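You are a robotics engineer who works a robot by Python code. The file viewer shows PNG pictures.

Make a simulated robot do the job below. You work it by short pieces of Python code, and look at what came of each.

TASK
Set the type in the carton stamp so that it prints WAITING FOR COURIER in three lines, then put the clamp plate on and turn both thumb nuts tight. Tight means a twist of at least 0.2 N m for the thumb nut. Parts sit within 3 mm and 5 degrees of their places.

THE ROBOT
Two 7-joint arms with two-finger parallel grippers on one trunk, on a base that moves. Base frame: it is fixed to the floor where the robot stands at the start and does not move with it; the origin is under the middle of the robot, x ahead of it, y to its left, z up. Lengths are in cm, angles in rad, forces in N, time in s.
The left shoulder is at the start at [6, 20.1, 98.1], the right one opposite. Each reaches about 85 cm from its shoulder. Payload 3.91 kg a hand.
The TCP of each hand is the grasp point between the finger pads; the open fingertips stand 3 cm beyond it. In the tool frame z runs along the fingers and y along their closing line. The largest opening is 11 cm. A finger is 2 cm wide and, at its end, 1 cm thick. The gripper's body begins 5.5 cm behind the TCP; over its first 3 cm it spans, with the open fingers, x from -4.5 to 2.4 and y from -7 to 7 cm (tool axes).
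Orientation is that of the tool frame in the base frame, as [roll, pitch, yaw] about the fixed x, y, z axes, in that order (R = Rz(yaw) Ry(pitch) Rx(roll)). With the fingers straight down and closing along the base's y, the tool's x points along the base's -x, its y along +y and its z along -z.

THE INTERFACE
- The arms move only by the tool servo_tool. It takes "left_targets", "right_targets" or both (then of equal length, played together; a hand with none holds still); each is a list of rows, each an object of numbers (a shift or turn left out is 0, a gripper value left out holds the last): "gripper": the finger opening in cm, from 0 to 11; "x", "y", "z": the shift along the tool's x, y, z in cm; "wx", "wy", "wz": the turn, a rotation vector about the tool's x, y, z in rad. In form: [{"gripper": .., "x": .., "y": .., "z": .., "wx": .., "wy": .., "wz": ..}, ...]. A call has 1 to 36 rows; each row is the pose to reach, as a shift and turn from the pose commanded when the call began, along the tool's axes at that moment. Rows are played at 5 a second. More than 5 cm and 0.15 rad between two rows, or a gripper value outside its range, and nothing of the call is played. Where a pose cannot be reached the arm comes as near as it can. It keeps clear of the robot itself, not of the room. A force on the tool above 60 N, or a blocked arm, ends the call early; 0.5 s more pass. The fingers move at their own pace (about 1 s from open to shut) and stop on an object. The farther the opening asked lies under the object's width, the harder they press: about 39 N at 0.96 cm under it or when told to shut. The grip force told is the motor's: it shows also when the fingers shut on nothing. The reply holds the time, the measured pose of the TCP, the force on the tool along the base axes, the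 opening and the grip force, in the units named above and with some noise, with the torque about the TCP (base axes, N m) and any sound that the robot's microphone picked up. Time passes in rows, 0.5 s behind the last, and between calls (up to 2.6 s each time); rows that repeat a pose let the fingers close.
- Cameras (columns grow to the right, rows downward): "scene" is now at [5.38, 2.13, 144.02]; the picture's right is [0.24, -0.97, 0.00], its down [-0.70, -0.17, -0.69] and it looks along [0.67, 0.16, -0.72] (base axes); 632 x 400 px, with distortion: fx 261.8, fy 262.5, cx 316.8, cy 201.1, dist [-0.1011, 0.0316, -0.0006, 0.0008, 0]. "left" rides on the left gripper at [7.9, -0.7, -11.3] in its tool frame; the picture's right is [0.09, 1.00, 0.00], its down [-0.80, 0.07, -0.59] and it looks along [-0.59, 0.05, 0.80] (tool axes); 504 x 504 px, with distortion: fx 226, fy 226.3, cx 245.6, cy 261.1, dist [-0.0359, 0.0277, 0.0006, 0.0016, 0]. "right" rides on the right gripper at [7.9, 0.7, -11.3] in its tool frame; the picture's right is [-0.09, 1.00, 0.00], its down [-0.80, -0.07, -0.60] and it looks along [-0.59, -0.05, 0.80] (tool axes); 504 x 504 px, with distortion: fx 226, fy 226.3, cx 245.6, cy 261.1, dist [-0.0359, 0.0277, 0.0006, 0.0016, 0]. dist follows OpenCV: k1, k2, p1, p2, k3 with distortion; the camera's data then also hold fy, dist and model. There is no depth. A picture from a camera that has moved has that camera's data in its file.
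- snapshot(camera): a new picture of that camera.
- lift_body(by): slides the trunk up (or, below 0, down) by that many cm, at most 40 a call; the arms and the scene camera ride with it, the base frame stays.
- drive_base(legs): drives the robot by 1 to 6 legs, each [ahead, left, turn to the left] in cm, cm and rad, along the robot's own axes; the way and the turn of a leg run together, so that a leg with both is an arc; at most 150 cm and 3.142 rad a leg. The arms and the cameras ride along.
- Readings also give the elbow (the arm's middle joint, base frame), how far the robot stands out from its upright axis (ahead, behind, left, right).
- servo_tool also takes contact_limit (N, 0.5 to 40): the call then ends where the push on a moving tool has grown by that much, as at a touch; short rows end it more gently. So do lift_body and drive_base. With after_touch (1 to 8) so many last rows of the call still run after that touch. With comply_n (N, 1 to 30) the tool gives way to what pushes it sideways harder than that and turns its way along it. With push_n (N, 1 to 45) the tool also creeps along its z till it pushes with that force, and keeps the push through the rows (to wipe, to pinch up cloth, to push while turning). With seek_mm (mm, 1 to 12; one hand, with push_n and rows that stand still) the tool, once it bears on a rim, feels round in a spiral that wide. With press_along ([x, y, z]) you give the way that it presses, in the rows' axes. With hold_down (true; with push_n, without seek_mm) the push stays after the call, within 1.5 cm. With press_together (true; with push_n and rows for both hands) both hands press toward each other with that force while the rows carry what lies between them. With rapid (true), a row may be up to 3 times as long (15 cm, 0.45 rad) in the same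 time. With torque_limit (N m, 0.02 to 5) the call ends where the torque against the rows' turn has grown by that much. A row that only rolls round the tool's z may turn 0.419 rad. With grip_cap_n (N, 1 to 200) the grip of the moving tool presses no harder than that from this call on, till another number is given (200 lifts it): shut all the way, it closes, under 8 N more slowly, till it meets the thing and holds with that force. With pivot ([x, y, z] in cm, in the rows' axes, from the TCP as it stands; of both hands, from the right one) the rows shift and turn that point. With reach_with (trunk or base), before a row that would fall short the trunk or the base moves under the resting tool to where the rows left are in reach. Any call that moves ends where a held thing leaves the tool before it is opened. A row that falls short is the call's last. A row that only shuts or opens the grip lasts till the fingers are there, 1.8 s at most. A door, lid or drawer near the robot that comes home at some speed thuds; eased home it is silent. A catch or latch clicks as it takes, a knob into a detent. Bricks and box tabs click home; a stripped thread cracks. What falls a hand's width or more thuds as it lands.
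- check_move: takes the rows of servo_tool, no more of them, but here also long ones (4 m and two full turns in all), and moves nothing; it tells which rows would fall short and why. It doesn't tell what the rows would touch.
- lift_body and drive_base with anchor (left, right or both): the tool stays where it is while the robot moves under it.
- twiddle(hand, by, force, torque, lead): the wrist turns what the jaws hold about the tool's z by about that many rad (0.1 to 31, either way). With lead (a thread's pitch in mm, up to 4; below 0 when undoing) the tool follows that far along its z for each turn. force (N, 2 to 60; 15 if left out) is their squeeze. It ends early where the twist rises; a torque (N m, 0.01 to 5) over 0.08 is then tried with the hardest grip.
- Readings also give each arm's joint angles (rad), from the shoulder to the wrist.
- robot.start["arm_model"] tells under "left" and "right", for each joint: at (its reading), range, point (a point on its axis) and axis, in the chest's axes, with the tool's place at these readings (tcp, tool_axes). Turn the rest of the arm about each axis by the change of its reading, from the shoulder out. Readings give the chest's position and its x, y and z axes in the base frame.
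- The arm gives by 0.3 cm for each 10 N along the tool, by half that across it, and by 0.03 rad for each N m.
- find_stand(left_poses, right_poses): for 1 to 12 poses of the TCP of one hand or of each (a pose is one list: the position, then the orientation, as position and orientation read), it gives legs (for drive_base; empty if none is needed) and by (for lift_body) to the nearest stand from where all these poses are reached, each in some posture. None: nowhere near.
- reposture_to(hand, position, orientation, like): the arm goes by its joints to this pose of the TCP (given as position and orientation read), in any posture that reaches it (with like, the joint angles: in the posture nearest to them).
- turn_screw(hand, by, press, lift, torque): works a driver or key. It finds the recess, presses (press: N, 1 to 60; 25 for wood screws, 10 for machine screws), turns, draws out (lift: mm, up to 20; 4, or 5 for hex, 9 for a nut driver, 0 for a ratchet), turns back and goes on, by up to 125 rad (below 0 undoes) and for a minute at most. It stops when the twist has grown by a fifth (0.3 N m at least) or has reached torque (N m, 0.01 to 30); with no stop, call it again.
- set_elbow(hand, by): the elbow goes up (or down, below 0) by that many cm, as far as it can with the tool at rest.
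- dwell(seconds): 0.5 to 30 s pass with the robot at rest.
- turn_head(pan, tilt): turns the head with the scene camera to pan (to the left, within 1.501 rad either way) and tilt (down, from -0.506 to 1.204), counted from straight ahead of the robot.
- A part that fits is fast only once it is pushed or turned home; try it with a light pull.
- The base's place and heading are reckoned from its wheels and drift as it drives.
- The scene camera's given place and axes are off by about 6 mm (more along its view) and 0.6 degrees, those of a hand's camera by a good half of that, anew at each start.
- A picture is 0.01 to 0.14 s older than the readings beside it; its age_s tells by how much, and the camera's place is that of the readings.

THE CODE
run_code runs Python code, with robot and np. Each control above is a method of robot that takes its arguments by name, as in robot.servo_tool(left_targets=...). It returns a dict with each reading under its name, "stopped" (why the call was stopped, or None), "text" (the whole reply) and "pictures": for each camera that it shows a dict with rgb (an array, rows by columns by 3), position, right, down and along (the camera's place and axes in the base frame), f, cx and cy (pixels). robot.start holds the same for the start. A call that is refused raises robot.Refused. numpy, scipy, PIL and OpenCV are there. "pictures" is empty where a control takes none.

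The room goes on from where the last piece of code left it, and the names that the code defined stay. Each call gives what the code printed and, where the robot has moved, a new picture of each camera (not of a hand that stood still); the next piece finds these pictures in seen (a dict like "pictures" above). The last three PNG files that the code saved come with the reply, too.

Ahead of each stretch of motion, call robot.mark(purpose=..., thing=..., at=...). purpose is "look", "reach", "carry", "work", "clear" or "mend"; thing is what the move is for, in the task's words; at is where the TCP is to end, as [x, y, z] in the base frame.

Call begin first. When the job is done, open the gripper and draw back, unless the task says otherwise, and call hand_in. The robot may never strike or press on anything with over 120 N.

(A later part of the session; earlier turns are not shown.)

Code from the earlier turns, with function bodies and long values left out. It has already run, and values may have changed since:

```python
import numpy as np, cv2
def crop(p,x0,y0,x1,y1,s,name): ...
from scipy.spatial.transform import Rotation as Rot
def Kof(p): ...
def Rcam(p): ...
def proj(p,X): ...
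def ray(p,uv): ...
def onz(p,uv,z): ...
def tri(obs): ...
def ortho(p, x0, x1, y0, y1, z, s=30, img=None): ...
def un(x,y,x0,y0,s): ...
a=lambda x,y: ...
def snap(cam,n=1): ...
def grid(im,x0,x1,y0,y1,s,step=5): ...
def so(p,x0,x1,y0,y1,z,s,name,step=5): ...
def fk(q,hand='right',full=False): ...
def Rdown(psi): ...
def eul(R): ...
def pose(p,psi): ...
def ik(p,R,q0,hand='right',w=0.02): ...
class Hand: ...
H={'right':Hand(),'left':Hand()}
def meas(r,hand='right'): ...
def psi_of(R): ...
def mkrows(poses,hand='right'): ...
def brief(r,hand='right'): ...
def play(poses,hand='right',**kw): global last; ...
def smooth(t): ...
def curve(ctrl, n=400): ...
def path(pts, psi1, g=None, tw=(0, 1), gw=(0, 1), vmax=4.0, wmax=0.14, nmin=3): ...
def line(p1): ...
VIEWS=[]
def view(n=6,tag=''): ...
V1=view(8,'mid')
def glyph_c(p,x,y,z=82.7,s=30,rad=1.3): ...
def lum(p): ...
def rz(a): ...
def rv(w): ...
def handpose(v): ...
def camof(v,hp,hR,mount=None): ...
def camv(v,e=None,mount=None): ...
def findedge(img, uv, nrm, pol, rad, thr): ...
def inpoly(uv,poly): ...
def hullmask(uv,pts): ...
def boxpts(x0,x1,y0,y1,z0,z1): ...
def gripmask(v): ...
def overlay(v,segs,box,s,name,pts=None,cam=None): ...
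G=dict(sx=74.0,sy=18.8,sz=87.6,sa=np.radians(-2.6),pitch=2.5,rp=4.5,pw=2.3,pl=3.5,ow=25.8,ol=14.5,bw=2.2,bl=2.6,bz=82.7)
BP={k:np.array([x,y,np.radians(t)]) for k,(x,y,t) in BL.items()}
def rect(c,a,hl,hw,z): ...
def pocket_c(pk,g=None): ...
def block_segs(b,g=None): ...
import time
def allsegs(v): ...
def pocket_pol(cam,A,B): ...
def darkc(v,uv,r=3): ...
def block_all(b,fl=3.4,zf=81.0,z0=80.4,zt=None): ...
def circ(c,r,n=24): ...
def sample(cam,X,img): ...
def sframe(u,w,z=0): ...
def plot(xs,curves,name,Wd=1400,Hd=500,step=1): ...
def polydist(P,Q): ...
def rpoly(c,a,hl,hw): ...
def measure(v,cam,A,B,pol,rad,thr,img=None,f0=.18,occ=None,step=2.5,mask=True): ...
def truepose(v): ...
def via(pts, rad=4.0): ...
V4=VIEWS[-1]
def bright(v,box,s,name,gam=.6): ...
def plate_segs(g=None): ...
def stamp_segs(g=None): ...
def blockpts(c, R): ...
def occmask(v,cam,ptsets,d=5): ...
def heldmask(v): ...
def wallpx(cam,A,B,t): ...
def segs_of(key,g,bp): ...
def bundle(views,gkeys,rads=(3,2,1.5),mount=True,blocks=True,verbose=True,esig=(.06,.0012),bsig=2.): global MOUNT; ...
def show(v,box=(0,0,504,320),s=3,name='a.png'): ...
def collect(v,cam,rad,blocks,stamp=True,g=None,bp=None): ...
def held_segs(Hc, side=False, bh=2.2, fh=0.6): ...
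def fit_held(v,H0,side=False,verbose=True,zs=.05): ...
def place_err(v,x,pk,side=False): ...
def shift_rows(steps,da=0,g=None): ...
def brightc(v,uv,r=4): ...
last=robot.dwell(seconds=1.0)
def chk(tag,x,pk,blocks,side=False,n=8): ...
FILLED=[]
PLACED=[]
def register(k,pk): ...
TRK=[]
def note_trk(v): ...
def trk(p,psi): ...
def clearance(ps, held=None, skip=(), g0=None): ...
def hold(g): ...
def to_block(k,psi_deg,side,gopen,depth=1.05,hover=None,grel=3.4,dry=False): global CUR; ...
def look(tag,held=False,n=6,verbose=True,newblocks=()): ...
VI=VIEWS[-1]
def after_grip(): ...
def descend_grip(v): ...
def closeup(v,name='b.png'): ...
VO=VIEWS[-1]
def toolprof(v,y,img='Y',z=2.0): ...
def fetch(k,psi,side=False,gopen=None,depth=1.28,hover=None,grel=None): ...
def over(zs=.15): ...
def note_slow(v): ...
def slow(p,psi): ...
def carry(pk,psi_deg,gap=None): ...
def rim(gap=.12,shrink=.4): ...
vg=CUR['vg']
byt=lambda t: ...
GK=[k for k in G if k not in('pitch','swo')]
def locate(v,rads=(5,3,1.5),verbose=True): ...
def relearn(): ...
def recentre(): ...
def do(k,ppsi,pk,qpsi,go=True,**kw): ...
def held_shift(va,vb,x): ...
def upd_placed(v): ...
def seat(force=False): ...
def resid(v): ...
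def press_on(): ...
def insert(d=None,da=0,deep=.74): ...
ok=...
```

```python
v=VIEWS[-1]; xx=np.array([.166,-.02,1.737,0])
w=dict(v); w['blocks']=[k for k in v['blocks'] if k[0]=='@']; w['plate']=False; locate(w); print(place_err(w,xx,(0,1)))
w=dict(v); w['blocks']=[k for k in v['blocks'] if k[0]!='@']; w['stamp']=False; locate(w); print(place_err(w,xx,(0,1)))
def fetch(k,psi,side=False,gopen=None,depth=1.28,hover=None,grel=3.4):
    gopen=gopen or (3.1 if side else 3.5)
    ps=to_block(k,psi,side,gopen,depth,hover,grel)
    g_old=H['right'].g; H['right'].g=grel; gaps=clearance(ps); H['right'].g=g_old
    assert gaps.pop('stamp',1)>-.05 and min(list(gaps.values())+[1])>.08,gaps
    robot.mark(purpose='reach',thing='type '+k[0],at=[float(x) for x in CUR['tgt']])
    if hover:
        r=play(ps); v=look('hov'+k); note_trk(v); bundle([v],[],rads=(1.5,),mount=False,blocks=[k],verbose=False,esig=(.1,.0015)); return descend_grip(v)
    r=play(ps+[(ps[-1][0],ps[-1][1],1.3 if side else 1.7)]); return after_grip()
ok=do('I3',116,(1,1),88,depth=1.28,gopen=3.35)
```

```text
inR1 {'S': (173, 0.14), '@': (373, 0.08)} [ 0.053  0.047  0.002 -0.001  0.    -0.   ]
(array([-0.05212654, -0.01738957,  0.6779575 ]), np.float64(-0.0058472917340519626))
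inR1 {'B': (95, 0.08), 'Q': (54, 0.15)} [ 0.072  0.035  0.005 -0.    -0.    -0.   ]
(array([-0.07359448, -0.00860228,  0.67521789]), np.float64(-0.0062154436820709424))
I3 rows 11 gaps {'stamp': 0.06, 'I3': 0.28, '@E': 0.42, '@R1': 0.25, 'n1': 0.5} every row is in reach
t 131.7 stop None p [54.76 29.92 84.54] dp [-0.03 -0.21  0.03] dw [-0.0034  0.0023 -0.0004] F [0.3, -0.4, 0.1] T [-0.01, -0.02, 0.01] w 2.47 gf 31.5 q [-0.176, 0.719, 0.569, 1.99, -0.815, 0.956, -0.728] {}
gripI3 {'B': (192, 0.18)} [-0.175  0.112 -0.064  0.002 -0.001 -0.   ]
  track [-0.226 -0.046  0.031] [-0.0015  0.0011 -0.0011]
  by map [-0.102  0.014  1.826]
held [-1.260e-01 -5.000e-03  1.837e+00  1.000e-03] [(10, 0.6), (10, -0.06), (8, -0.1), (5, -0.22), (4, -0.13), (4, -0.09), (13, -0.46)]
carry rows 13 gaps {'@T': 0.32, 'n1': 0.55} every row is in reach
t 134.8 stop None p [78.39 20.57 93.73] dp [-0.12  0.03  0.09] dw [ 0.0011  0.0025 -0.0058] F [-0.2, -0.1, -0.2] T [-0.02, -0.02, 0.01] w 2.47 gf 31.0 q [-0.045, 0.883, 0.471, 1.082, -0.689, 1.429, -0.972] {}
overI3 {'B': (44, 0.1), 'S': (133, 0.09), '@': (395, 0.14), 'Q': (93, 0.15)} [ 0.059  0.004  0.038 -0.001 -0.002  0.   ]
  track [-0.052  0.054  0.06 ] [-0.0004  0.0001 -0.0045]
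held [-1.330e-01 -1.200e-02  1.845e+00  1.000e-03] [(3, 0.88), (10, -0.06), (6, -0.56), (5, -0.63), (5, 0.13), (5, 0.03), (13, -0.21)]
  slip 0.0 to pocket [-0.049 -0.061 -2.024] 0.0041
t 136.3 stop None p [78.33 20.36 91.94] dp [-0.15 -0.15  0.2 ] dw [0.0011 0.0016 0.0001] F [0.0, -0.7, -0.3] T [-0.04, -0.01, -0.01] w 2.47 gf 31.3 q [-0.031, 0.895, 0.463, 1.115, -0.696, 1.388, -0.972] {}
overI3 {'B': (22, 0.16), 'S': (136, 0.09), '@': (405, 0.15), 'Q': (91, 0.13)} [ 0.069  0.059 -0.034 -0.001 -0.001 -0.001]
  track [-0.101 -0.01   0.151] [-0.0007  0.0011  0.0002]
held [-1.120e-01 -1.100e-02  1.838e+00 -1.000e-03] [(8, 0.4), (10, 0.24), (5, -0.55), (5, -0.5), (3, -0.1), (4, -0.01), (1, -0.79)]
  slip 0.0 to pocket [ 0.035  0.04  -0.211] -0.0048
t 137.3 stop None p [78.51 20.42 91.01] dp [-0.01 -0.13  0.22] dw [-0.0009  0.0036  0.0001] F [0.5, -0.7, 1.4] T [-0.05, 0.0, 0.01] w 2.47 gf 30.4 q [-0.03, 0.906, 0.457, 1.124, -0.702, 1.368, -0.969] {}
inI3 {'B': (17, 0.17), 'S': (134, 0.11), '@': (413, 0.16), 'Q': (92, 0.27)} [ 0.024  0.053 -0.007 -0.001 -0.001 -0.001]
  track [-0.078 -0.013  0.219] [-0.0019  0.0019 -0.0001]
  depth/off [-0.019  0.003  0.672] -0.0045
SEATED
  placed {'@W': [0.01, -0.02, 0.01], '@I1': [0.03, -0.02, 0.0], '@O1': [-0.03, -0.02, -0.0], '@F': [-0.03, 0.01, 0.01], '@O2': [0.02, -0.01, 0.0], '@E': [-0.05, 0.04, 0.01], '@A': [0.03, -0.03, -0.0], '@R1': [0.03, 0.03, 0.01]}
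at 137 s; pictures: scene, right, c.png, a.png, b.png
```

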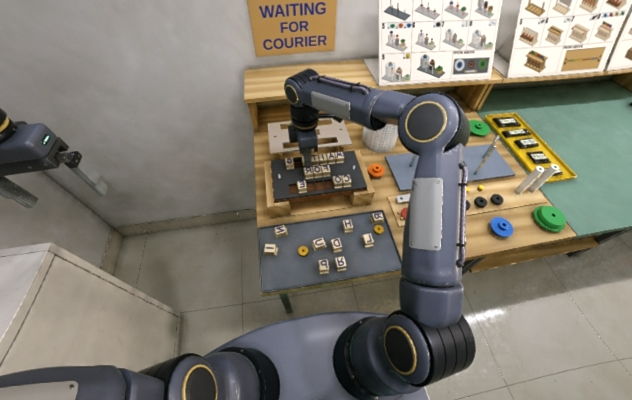

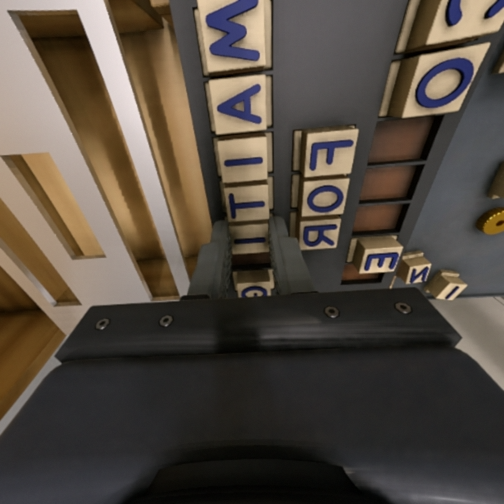

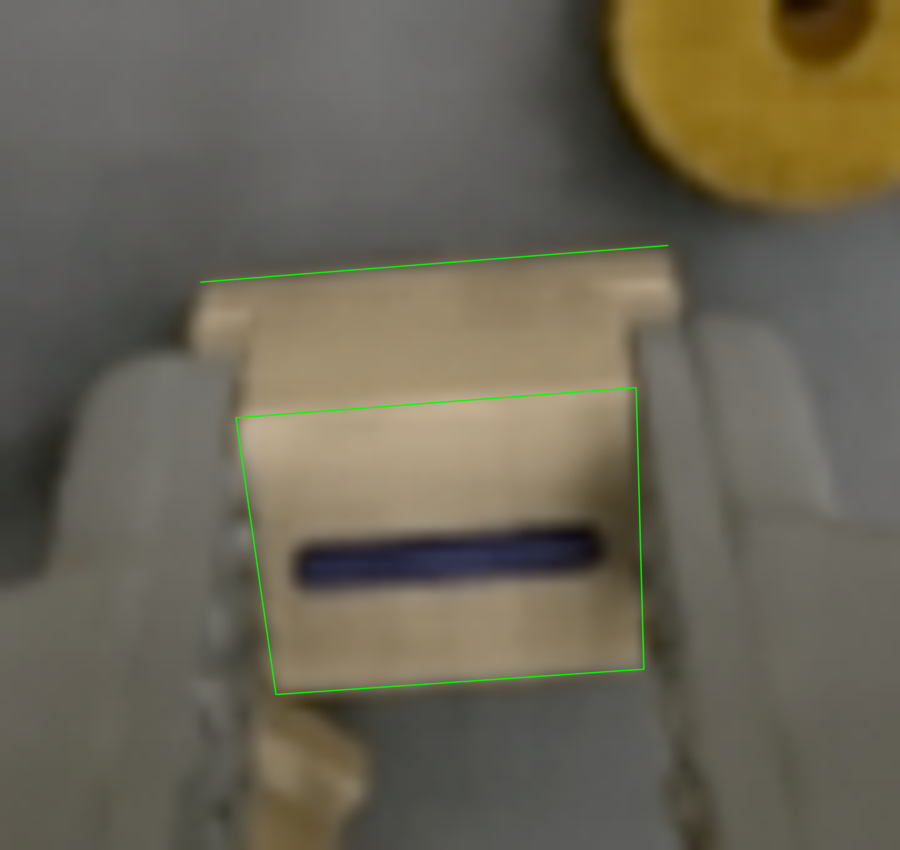

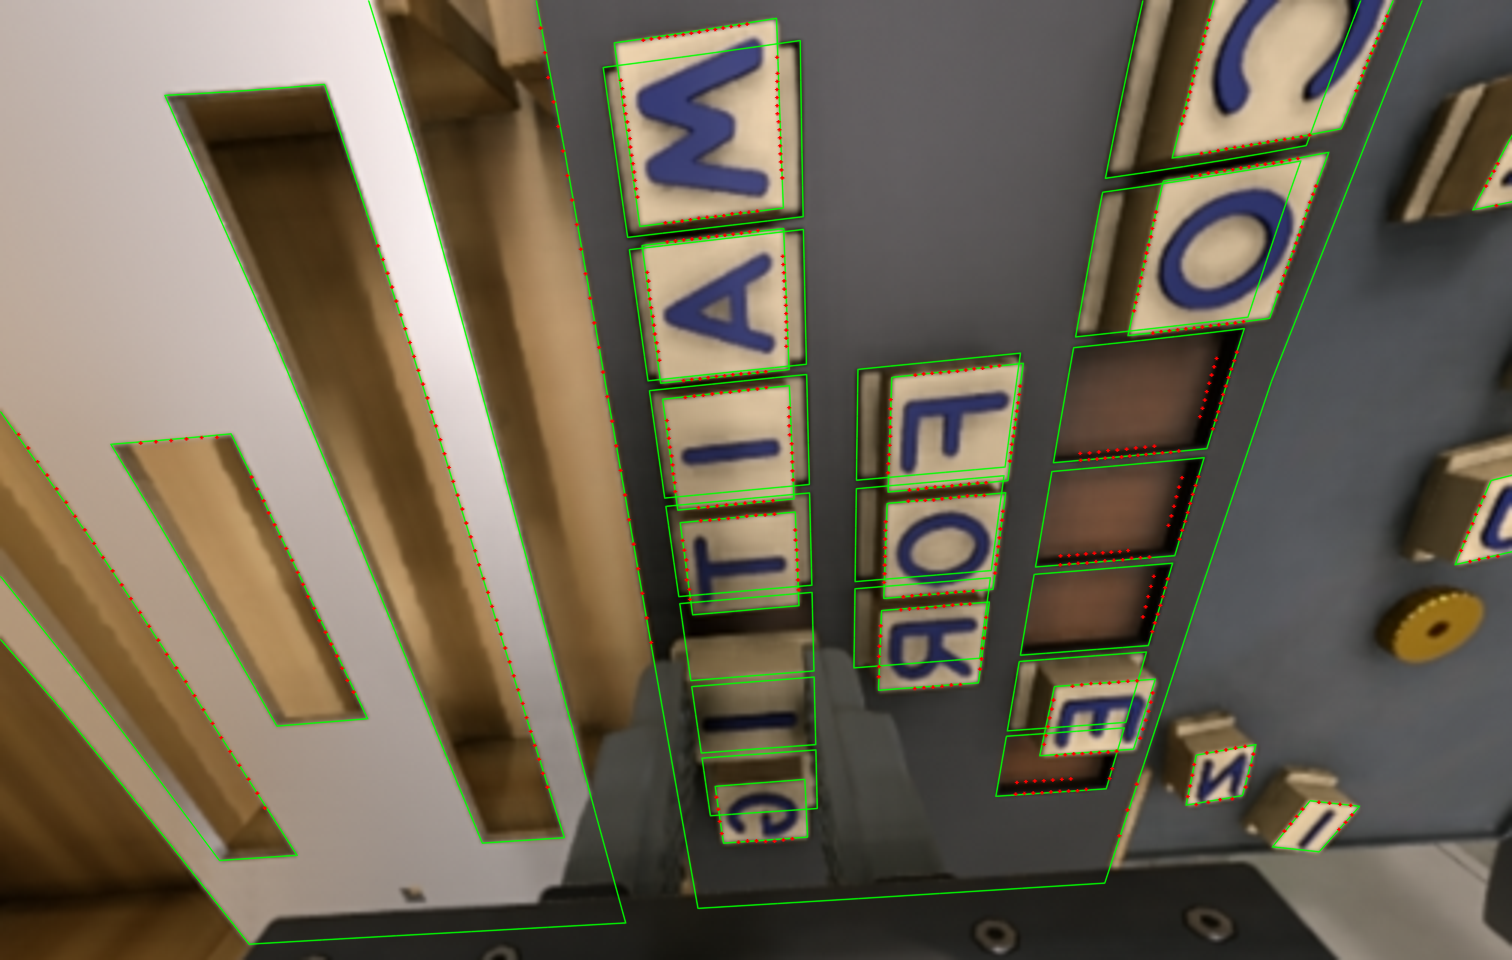

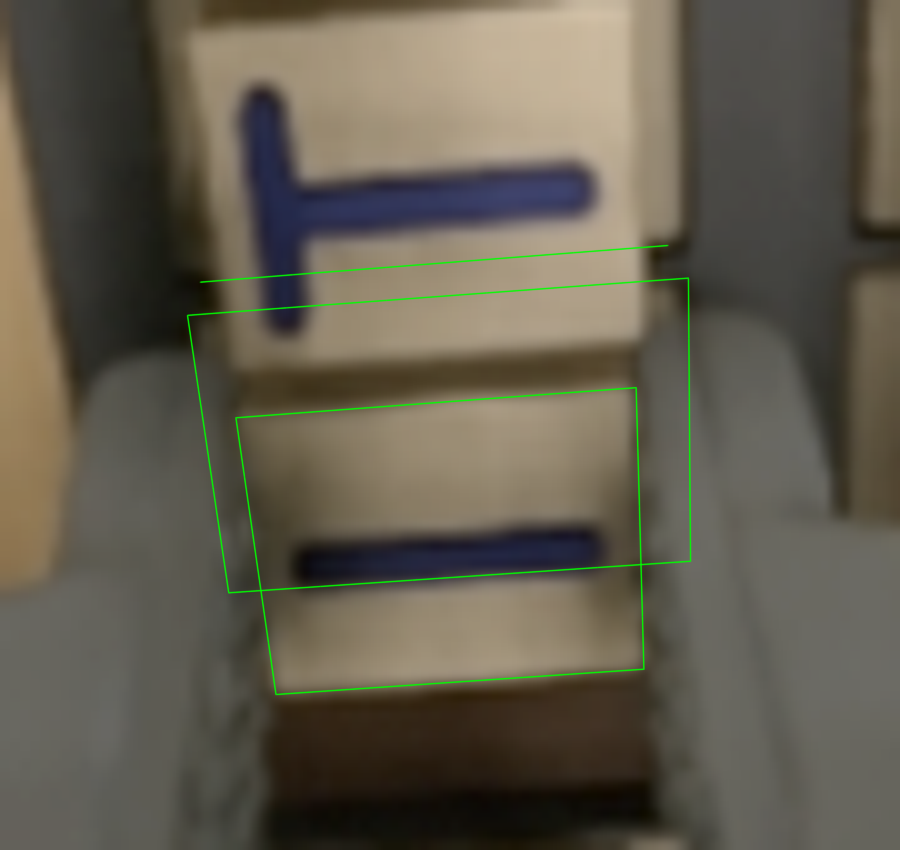

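```python
ok=do('R3',88,(-1,0),-92,depth=1.33)
if ok: ok=do('I2',-16,(-1,1),-92,depth=1.33)
```

```text
R3 rows 13 gaps {'stamp': 0.1, 'R3': 0.31, '@O1': 0.48, '@T': 0.37, '@R1': 0.32, '@I3': 0.2} every row is in reach
t 141.6 stop None p [48.16 17.76 84.67] dp [-0.12  0.01  0.22] dw [-0.005  -0.0015 -0.0035] F [-0.2, -0.2, 2.3] T [0.04, 0.05, -0.03] w 2.47 gf 31.0 q [0.052, 0.347, 0.501, 2.375, -0.733, 0.764, -0.49] {}
gripR3 {'B': (148, 0.09)} [-0.113 -0.09   0.016 -0.001  0.001  0.001]
  track [-0.296 -0.025  0.216] [-0.0054 -0.0003 -0.0025]
  by map [-0.009  0.007  1.946]
held [-0.016 -0.01   1.953 -0.004] [(9, 0.57), (10, -0.01), (8, -0.08), (5, -0.37), (4, -0.06), (4, -0.03), (13, -0.19)]
carry rows 29 gaps {'stamp': 0.46} right hand would fall short: row 26, 27, 28, 29 (row 26: joint 6, 7 at its end (1 is at the shoulder); short by 0.2 cm and 0.576 rad; another posture of the arm reaches the last pose; with reach_with the robot looks for a place from which the rows are in reach)
Traceback (most recent call last):
  File "code61", line 2, in <module>
    ok=do('R3',88,(-1,0),-92,depth=1.33)
  File "code47", line 6, in do
    v=carry(pk,qpsi); show(v); closeup(v)
  File "code43", line 21, in carry
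    assert cm=='every row is in reach' and min(list(gaps.values())+[1])>.05
           ^^^^^^^^^^^^^^^^^^^^^^^^^^^^^^^^^^^^^^^^^^^^^^^^^^^^^^^^^^^^^^^^
AssertionError
at 142 s; pictures: scene, right, c.png
```

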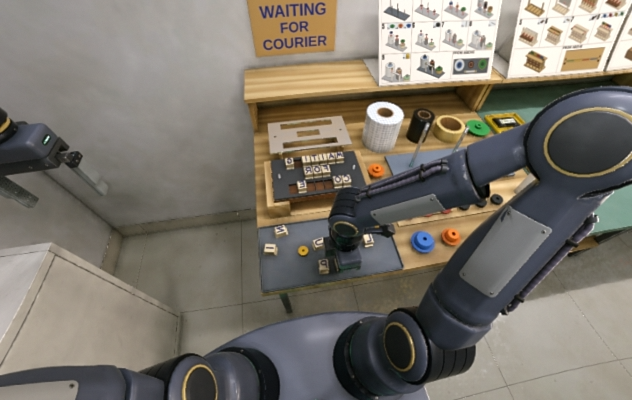

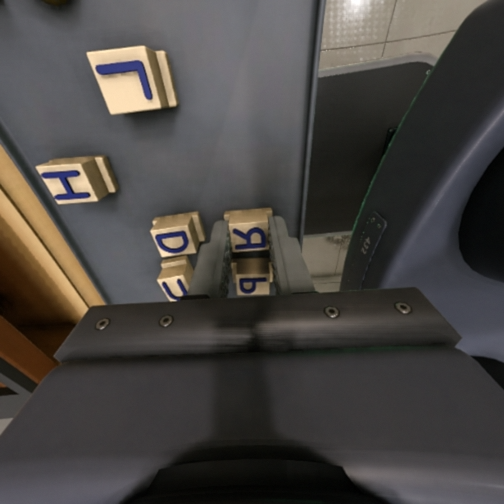

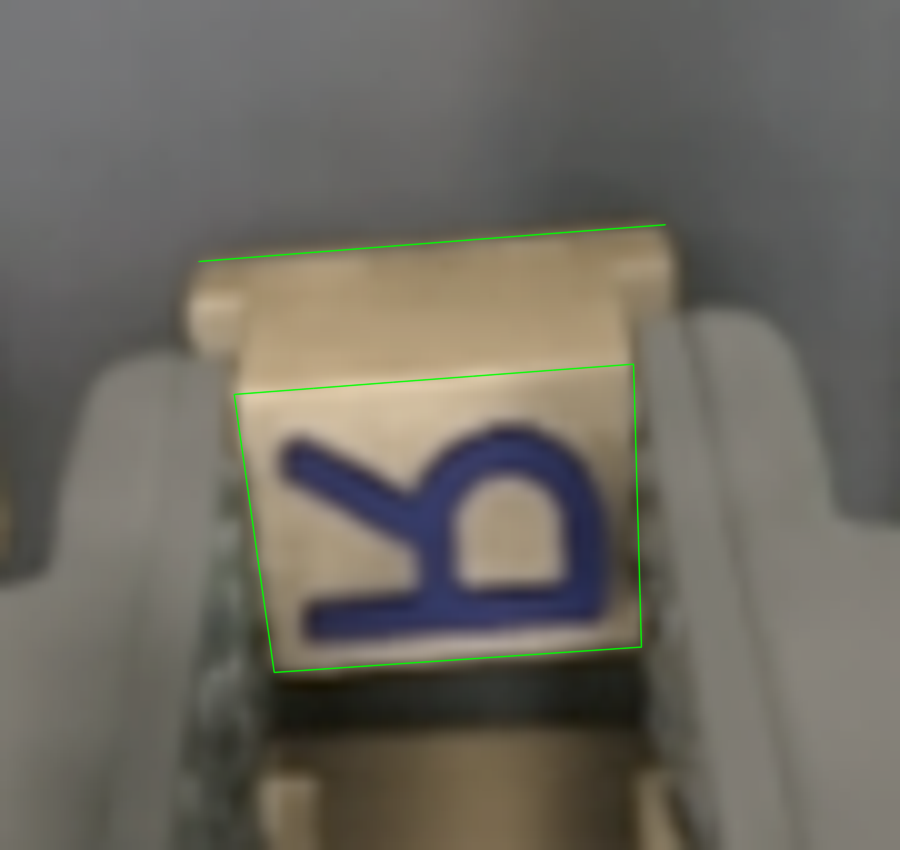

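```python
def mkrows(poses,hand='right'):
    hd=H[hand]; rows=[]; wp=np.zeros(3)
    for p,R,g in poses:
        d=hd.R.T@(np.array(p,float)-hd.p); w=Rot.from_matrix(hd.R.T@R).as_rotvec(); n=np.linalg.norm(w)
        if n>1.5 and np.linalg.norm(w*(1-2*np.pi/n)-wp)<np.linalg.norm(w-wp): w=w*(1-2*np.pi/n)
        wp=w
        row=dict(x=float(d[0]),y=float(d[1]),z=float(d[2]),wx=float(w[0]),wy=float(w[1]),wz=float(w[2]))
        if g is not None: row['gripper']=float(g)
        rows.append(row)
    return rows
print(H['right'].psi)
def finish(pk,qpsi):
    v=carry(pk,qpsi); show(v); closeup(v)
    if np.abs(CUR['d'][:2]).max()<.3 and (np.abs(v['res'])<.4).mean()>.7 and abs(CUR['xx'][2]-CUR['x'][2])<.08: return seat()
ok=finish((-1,0),-92)
```

```text
1.5471030646500754
carry rows 29 gaps {'stamp': 0.46} every row is in reach
t 147.8 stop None p [69.03 18.44 92.32] dp [-0.11 -0.21  0.12] dw [-0.0021 -0.0015 -0.0012] F [-0.3, 0.3, 0.4] T [0.03, -0.01, -0.02] w 2.47 gf 31.3 q [-0.213, 0.588, 0.101, 1.56, -0.433, 1.141, 2.126] {}
overR3 {'B': (134, 0.17), 'S': (106, 0.23), '@': (298, 0.12), 'Q': (21, 0.43)} [-0.013  0.043 -0.019 -0.001  0.     0.001]
  track [-0.059 -0.157  0.046] [-0.003  -0.0007  0.0016]
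held [-0.022 -0.014  1.955 -0.007] [(8, 0.81), (10, 0.05), (5, -0.11), (8, -0.11), (3, -0.11), (4, 0.15), (13, -0.07)]
  slip 0.0 to pocket [-0.029  0.077 -0.455] -0.0008
t 148.4 stop None p [68.99 18.61 91.91] dp [-0.14 -0.09  0.04] dw [-0.0021 -0.0025 -0.0004] F [-0.3, -0.4, -0.9] T [0.01, -0.01, 0.0] w 2.47 gf 30.8 q [-0.215, 0.592, 0.099, 1.567, -0.435, 1.131, 2.131] {}
overR3 {'B': (131, 0.16), 'S': (89, 0.26), '@': (295, 0.11), 'Q': (19, 0.44)} [-0.023  0.013 -0.044 -0.001  0.001  0.001]
  track [-0.106 -0.061  0.06 ] [-0.0026 -0.0016  0.0027]
held [-0.034 -0.017  1.96  -0.007] [(8, 0.92), (10, -0.06), (6, -0.12), (7, -0.18), (3, -0.01), (4, 0.11), (13, -0.16)]
  slip 0.0 to pocket [ 0.034 -0.072 -0.133] -0.0011
t 149.6 stop None p [69.06 18.43 91.1 ] dp [-0.1 -0.2  0.1] dw [-0.0021 -0.0025 -0.0004] F [0.8, 0.1, 2.8] T [0.01, -0.02, 0.0] w 2.47 gf 31.3 q [-0.209, 0.602, 0.094, 1.58, -0.44, 1.107, 2.131] {}
inR3 {'B': (124, 0.16), 'S': (107, 0.24), '@': (307, 0.11), 'Q': (19, 0.34)} [-0.017  0.097 -0.044 -0.001  0.001  0.002]
  track [-0.126 -0.114  0.081] [-0.0028 -0.0012  0.0026]
  depth/off [0.021 0.049 0.719] -0.0011
SEATED
  placed {'@I1': [0.03, -0.04, 0.0], '@O1': [-0.01, -0.05, 0.01], '@T': [0.02, -0.04, 0.01], '@G': [0.01, -0.04, 0.01], '@E': [-0.03, -0.0, 0.0], '@R1': [0.04, 0.0, 0.01], '@I3': [0.03, -0.02, 0.0]}
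at 150 s; pictures: scene, right, a.png, b.png
```

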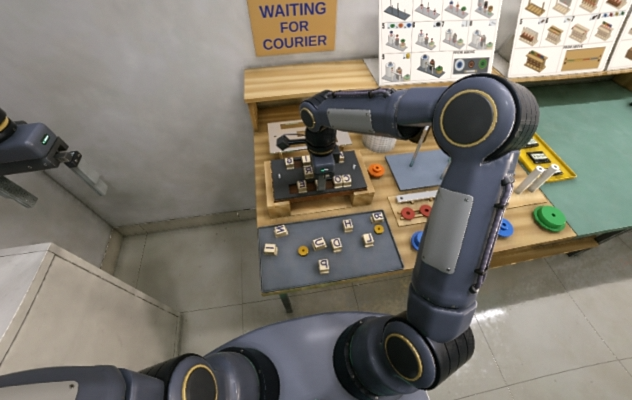

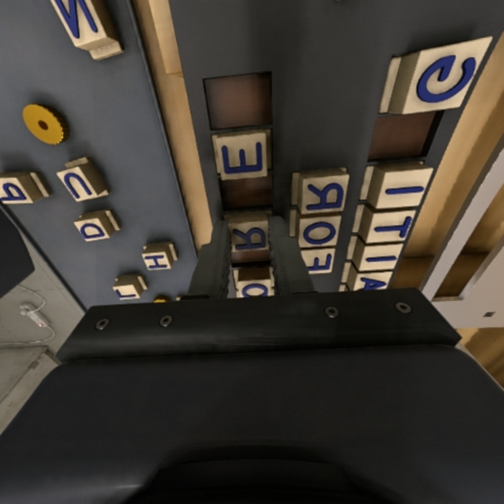

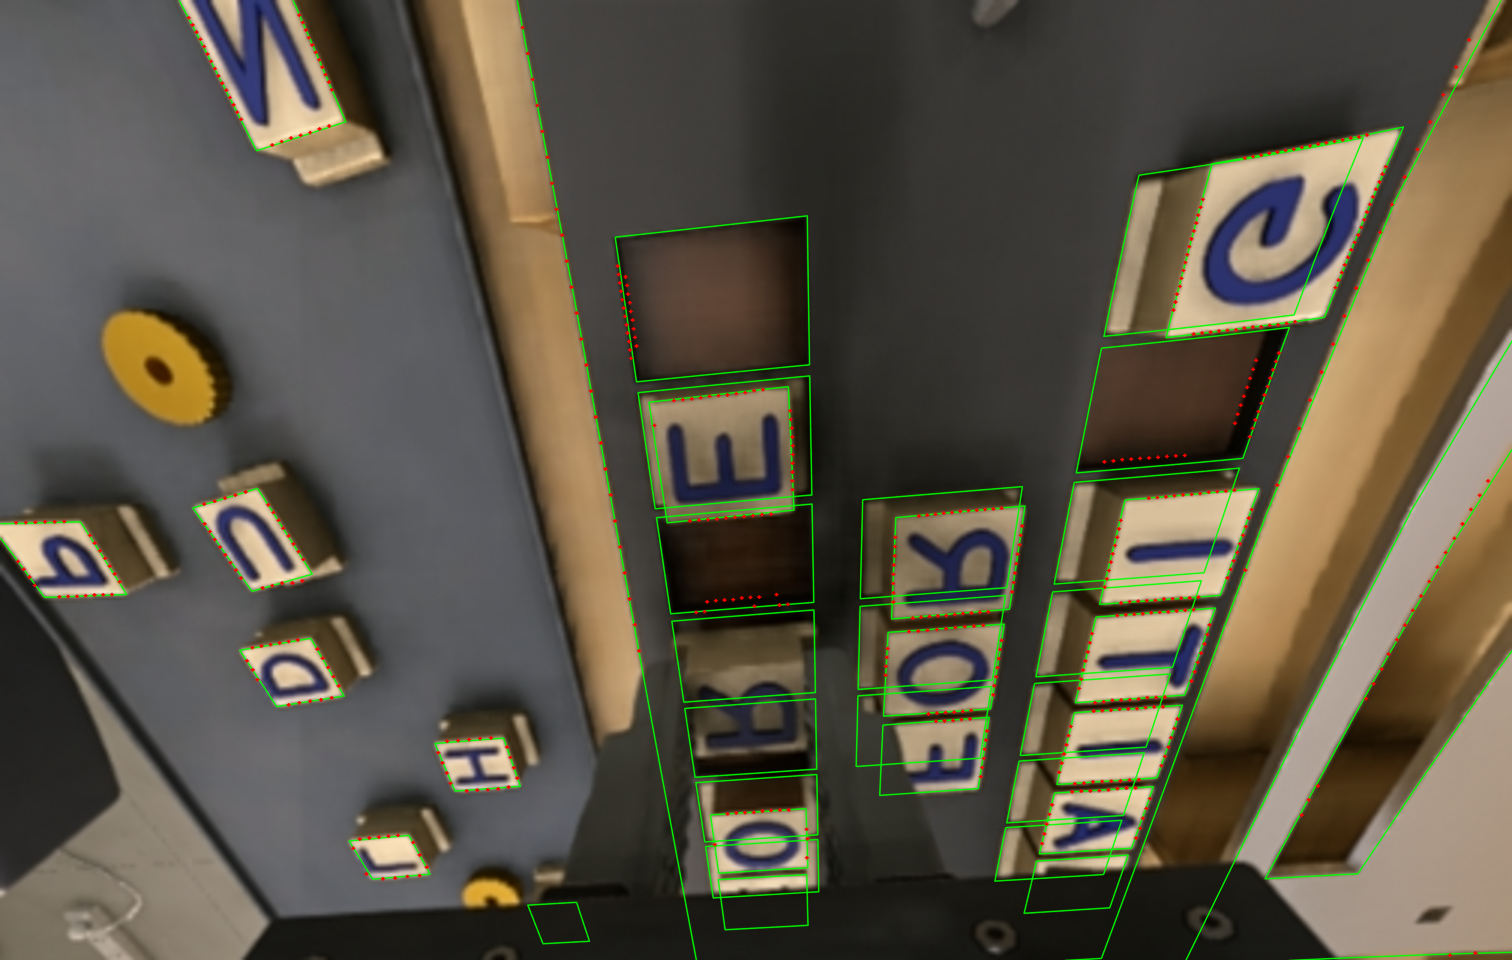

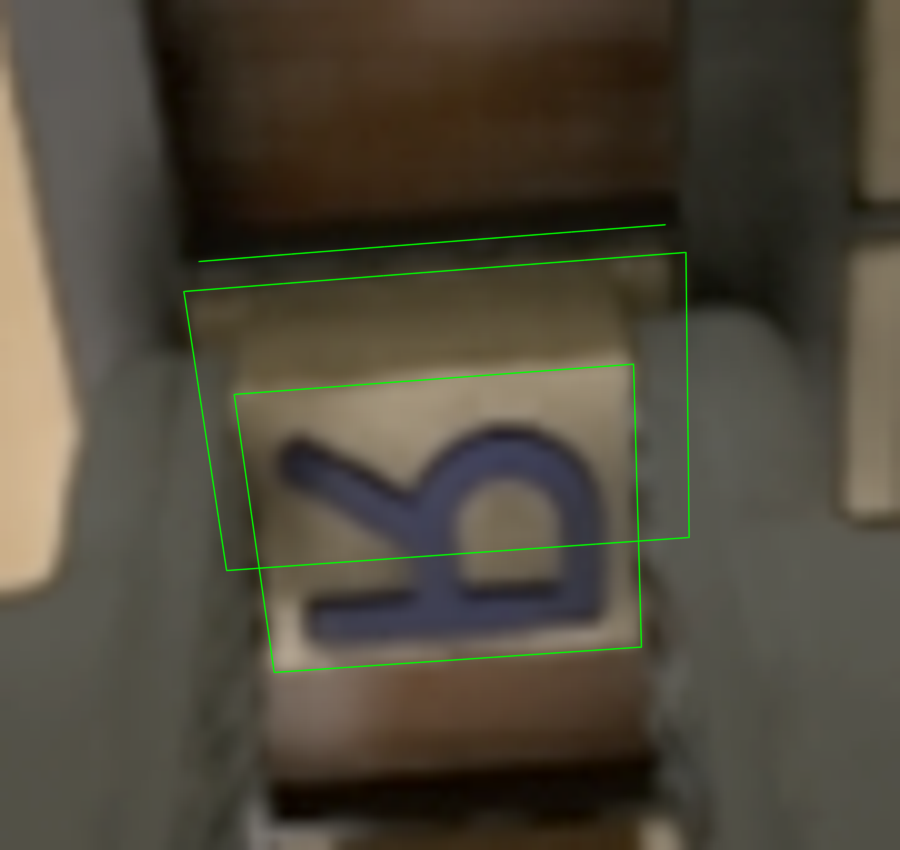

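```python
KEY=[V1,V4,VI,VO,byt('overO1')[0],byt('inF')[0],byt('overT')[0],byt('overG')[0],byt('overO2')[0],byt('overC')[0],byt('overE')[0],byt('overA')[0],byt('overR1')[0],byt('overI3')[0],byt('overR3')[0],vg]
t0=time.time(); OB=bundle(KEY,GK,rads=(1.5,),esig=(.08,.0015)); recentre(); print(time.time()-t0)
for k,pk in zip(PLACED,FILLED): print(k,np.round(BP[k]-np.r_[pocket_c(pk)[:2],G['sa']],3))
Y0=float(np.mean([fit_held(v,[0,0,z],s_,verbose=False)[1] for v,z,s_ in((V4,1.7,False),(vg,1.8,False),(byt('gripO1')[0],1.67,True))])); print('Y0',Y0)
# tray rim corner near R2
print(tri([(camv(VI),un(503,325,0,0,3)),(camv(byt('overO2')[0]),un(305,384,0,0,3)),(camv(byt('hovO2')[0]),un(370,617,0,0,3))]), BP['R2'])
```

```text
{'sx': 73.674, 'sy': 18.351, 'sz': 87.696, 'sa': -0.041, 'pitch': 2.5, 'rp': 4.639, 'pw': 2.308, 'pl': 3.516, 'ow': 25.974, 'ol': 14.695, 'bw': 2.218, 'bl': 2.613, 'bz': 82.72, 't': 0.638, 'px': 90.893, 'py': 17.64, 'pz': 88.253, 'pa': -0.043, 'qw': 25.846, 'ql': 14.516, 's7': 17.4, 's3': 7.457, 'sl': 2.793, 'swo': 0.0, 'up': 1.46}
mount [-0.0926 -0.2697 -0.0025  0.002  -0.0038 -0.0046]
mid {'B': (397, 0.12), 'S': (155, 0.1), 'Q': (1, 0.66)} [-0.101  0.061  0.073 -0.     0.    -0.   ]
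hovP_W {'B': (120, 0.13), 'S': (173, 0.11), 'Q': (36, 0.11)} [ 0.061 -0.231 -0.033  0.001  0.001 -0.   ]
hovI1 {'B': (237, 0.09), 'S': (41, 0.09)} [-0.09   0.007 -0.036  0.     0.001  0.   ]
overI1 {'S': (611, 0.08), '@': (25, 0.16), 'Q': (15, 0.15)} [ 0.038  0.037  0.035  0.    -0.     0.001]
overO1 {'S': (428, 0.08), '@': (12, 0.24)} [ 0.029 -0.003 -0.021 -0.    -0.     0.002]
inF {'B': (120, 0.14), 'S': (239, 0.09), '@': (77, 0.09), 'Q': (67, 0.18)} [ 0.06   0.019 -0.011  0.001  0.002 -0.   ]
overT {'B': (97, 0.16), 'S': (247, 0.11), '@': (37, 0.13), 'Q': (91, 0.1)} [ 0.122  0.033  0.028  0.001 -0.     0.002]
overG {'B': (74, 0.14), 'S': (324, 0.09), '@': (199, 0.11), 'Q': (86, 0.12)} [-0.006  0.09   0.     0.001 -0.    -0.001]
overO2 {'B': (133, 0.1), 'S': (261, 0.08), '@': (6, 0.05)} [-0.003  0.04   0.025  0.     0.     0.   ]
overC {'B': (169, 0.09), 'S': (214, 0.11), '@': (244, 0.11), 'Q': (30, 0.2)} [-0.069 -0.056 -0.052 -0.     0.    -0.001]
overE {'B': (178, 0.09), 'S': (245, 0.13), '@': (255, 0.12), 'Q': (19, 0.32)} [-0.04   0.101  0.064  0.    -0.001 -0.001]
overA {'B': (69, 0.16), 'S': (121, 0.1), '@': (122, 0.11), 'Q': (92, 0.12)} [ 0.09  -0.085  0.012  0.    -0.    -0.001]
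overR1 {'B': (138, 0.11), 'S': (180, 0.09), '@': (348, 0.1), 'Q': (74, 0.23)} [ 0.031  0.049  0.003 -0.001 -0.001 -0.001]
overI3 {'B': (44, 0.15), 'S': (133, 0.08), '@': (397, 0.12), 'Q': (93, 0.12)} [ 0.048 -0.013  0.031 -0.001 -0.001 -0.   ]
overR3 {'B': (134, 0.14), 'S': (101, 0.15), '@': (298, 0.09), 'Q': (21, 0.4)} [-0.022  0.035 -0.027  0.    -0.     0.   ]
gripF {'B': (253, 0.1)} [-0.144 -0.083 -0.09   0.     0.001  0.001]
19.028839111328125
@W [-0.    -0.021  0.008]
@I1 [ 0.008 -0.036  0.004]
@O1 [-0.037 -0.033 -0.002]
@F [-0.041 -0.001  0.005]
@T [-0.009 -0.035  0.004]
@G [ 0.    -0.038  0.004]
@O2 [ 0.02  -0.015  0.004]
@C [-0.036  0.004 -0.007]
@E [-0.043  0.011  0.005]
@A [ 0.006 -0.039  0.001]
@R1 [0.028 0.008 0.009]
@I3 [ 0.018 -0.017  0.004]
@R3 [ 0.011 -0.     0.   ]
Y0 -0.01783228532791131
(array([61.56668929,  1.21510868, 80.92774658]), [array([-0.8,  1.2]), array([-0.3, -0.9]), array([-0.4, -0.8])]) [58.80534255  4.02839496  1.53260697]
at 150 s; pictures: none, as the robot has not moved
```

```python
def upd_placed(v):
    k=PLACED[-1]; ob=collect(v,camv(v),1.5,v['blocks'])
    if k in v['blocks'] and len({o[1] for o in ob if o[0]==k and len(o[2])>4})>=3:
        bundle([v],[],rads=(2,1.5),mount=False,blocks=[k],verbose=False,esig=(.12,.0015),bsig=.05); print('  placed',k,np.round(BP[k]-np.r_[pocket_c(FILLED[-1])[:2],G['sa']],2))
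for i,t in enumerate(TRK[:11]): t[2][2]+=.1
ok=do('I2',-16,(-1,1),-92,depth=1.28)
if ok: ok=do('R2',-2,(-1,3),-92,depth=1.25)
```

```text
I2 rows 15 gaps {'stamp': 0.3, 'I2': 0.44, '@O1': 0.46, '@R3': 0.28} every row is in reach
t 154.1 stop None p [55.68 34.62 84.71] dp [-0.01 -0.07  0.29] dw [0.0008 0.0008 0.0003] F [0.3, -0.6, -0.3] T [-0.02, -0.02, 0.01] w 2.53 gf 31.0 q [-0.422, 0.766, 0.367, 1.866, -0.665, 0.915, 1.492] {}
gripI2 {'B': (76, 0.11)} [-0.125  0.136 -0.066  0.    -0.     0.   ]
  track [-0.188  0.047  0.146] [ 0.0008 -0.0003  0.0008]
  by map [ 0.089 -0.04   1.848]
held [ 0.099 -0.028  1.851 -0.002] [(9, 0.05), None, (7, -0.54), (8, -0.13), (2, 0.16), (2, 0.07), (3, -1.38)]
carry rows 16 gaps {'@E': 0.43, '@R3': 0.4} every row is in reach
t 157.6 stop None p [69.05 20.88 93.77] dp [-0.21 -0.14  0.08] dw [0.001  0.0006 0.0027] F [-0.2, 0.0, -0.5] T [-0.03, 0.0, 0.02] w 2.48 gf 31.8 q [-0.267, 0.602, 0.108, 1.517, -0.421, 1.187, 2.164] {}
overI2 {'B': (121, 0.15), 'S': (113, 0.11), '@': (206, 0.1), 'Q': (42, 0.47)} [ 0.07   0.047  0.008 -0.    -0.001  0.   ]
  track [-0.134 -0.146  0.102] [-0.0006 -0.0007  0.003 ]
held [ 0.055 -0.014  1.863  0.005] [(8, 0.48), (8, -0.15), (6, -0.29), (8, -0.33), (5, -0.08), (5, -0.05), (9, -0.5)]
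  slip 0.0 to pocket [ 0.033  0.063 -2.094] -0.0014
t 158.9 stop None p [69.14 20.95 91.76] dp [-0.14 -0.11  0.04] dw [-0.001   0.0006  0.0041] F [0.6, 0.1, -0.1] T [0.0, 0.01, -0.03] w 2.48 gf 31.1 q [-0.262, 0.628, 0.098, 1.541, -0.429, 1.134, 2.173] {}
overI2 {'B': (124, 0.13), 'S': (112, 0.16), '@': (191, 0.1), 'Q': (22, 0.49)} [ 0.047  0.086  0.03  -0.    -0.001  0.001]
  track [-0.139 -0.029  0.095] [-0.0006  0.0001  0.0048]
held [ 0.066 -0.017  1.86  -0.003] [(10, 0.17), (2, -0.16), (7, -0.3), (8, -0.3), (3, -0.08), (2, 0.02), (9, -0.88)]
  slip 0.0 to pocket [ 0.023 -0.092 -0.113] -0.0018
t 160.0 stop None p [69.17 20.85 91.06] dp [-0.13 -0.13  0.2 ] dw [ 0.001   0.0005 -0.0029] F [1.1, 1.0, 1.0] T [0.02, 0.0, 0.03] w 2.48 gf 31.6 q [-0.258, 0.635, 0.093, 1.553, -0.431, 1.114, 2.18] {}
inI2 {'B': (125, 0.14), 'S': (104, 0.17), '@': (195, 0.12), 'Q': (14, 0.4)} [-0.036  0.067  0.039 -0.    -0.001  0.   ]
  track [-0.17  -0.027  0.207] [ 0.0001 -0.0005 -0.0026]
  depth/off [ 0.027 -0.01   0.629] 0.0055
SEATED
R2 rows 17 gaps {'stamp': 0.17, 'R2': 0.39, '@O1': 0.55, '@E': 0.59, '@R1': 0.46, '@R3': 0.48, '@I2': 0.37} every row is in reach
t 165.0 stop None p [58.97  3.9  84.57] dp [-0.1  -0.19  0.13] dw [-0.0035  0.0031 -0.0035] F [-0.6, -1.6, 1.0] T [0.01, -0.01, 0.0] w 2.48 gf 30.7 q [0.291, 0.367, 0.215, 2.03, -0.604, 0.82, 0.386] {}
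gripR2 {'B': (99, 0.1)} [-0.094 -0.06  -0.054 -0.    -0.001  0.   ]
  track [-0.232 -0.23   0.102] [-0.0047  0.0037 -0.0029]
  by map [0.038 0.177 1.827]
held [-0.018 -0.014  1.831 -0.   ] [(10, 1.31), (8, -0.03), (8, -0.14), (7, -0.22), (3, 0.18), (3, 0.15), (13, -0.14)]
carry rows 17 gaps {'@E': 0.43} every row is in reach
t 168.7 stop None p [69.29 26.03 93.75] dp [-0.19 -0.08  0.12] dw [ 0.0002  0.0046 -0.0037] F [-0.3, -0.6, 0.2] T [0.02, -0.02, 0.0] w 2.48 gf 31.3 q [-0.344, 0.684, 0.138, 1.442, -0.426, 1.218, 2.265] {}
overR2 {'B': (75, 0.15), 'S': (64, 0.14), '@': (83, 0.11), 'Q': (40, 0.18)} [ 0.074  0.114  0.034 -0.    -0.001  0.001]
  track [-0.136 -0.016  0.092] [-0.0003  0.0035 -0.0027]
held [-4.000e-03 -1.900e-02  1.836e+00 -1.000e-03] [(8, 0.81), (8, -0.04), (6, -0.13), (8, -0.05), (5, 0.13), (5, 0.12), (10, -0.32)]
  slip 0.0 to pocket [ 0.033 -0.043 -2.049] 0.0039
t 170.2 stop None p [69.37 26.07 91.71] dp [-0.13 -0.02  0.01] dw [ 0.0002  0.0046 -0.0076] F [0.4, 0.8, -0.5] T [0.01, 0.0, 0.03] w 2.48 gf 31.0 q [-0.337, 0.707, 0.127, 1.468, -0.433, 1.166, 2.271] {}
overR2 {'B': (78, 0.18), 'S': (56, 0.15), '@': (65, 0.13), 'Q': (27, 0.15)} [ 0.026  0.067  0.003 -0.001 -0.001  0.002]
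  track [-0.154  0.033  0.008] [-0.0007  0.0026 -0.0054]
held [-0.01  -0.021  1.832 -0.002] [(9, 0.81), (2, 0.14), (6, -0.14), (8, -0.05), (4, 0.16), (4, 0.14), (13, -0.17)]
  slip 0.0 to pocket [ 0.022 -0.065 -0.035] 0.0028
t 171.2 stop None p [69.38 26.01 91.09] dp [-0.14 -0.02  0.16] dw [ 0.0003  0.0066 -0.0056] F [-1.1, -0.1, 1.0] T [-0.01, 0.06, 0.06] w 2.48 gf 30.7 q [-0.333, 0.716, 0.124, 1.473, -0.435, 1.152, 2.267] {}
inR2 {'B': (86, 0.18), 'S': (52, 0.15), '@': (62, 0.15), 'Q': (22, 0.2)} [-0.016  0.041  0.041 -0.    -0.001  0.001]
  track [-0.105  0.003  0.177] [-0.0007  0.0047 -0.0039]
  depth/off [-0.041  0.024  0.57 ] 0.0012
SEATED
at 171 s; pictures: scene, right, c.png, a.png, b.png
```

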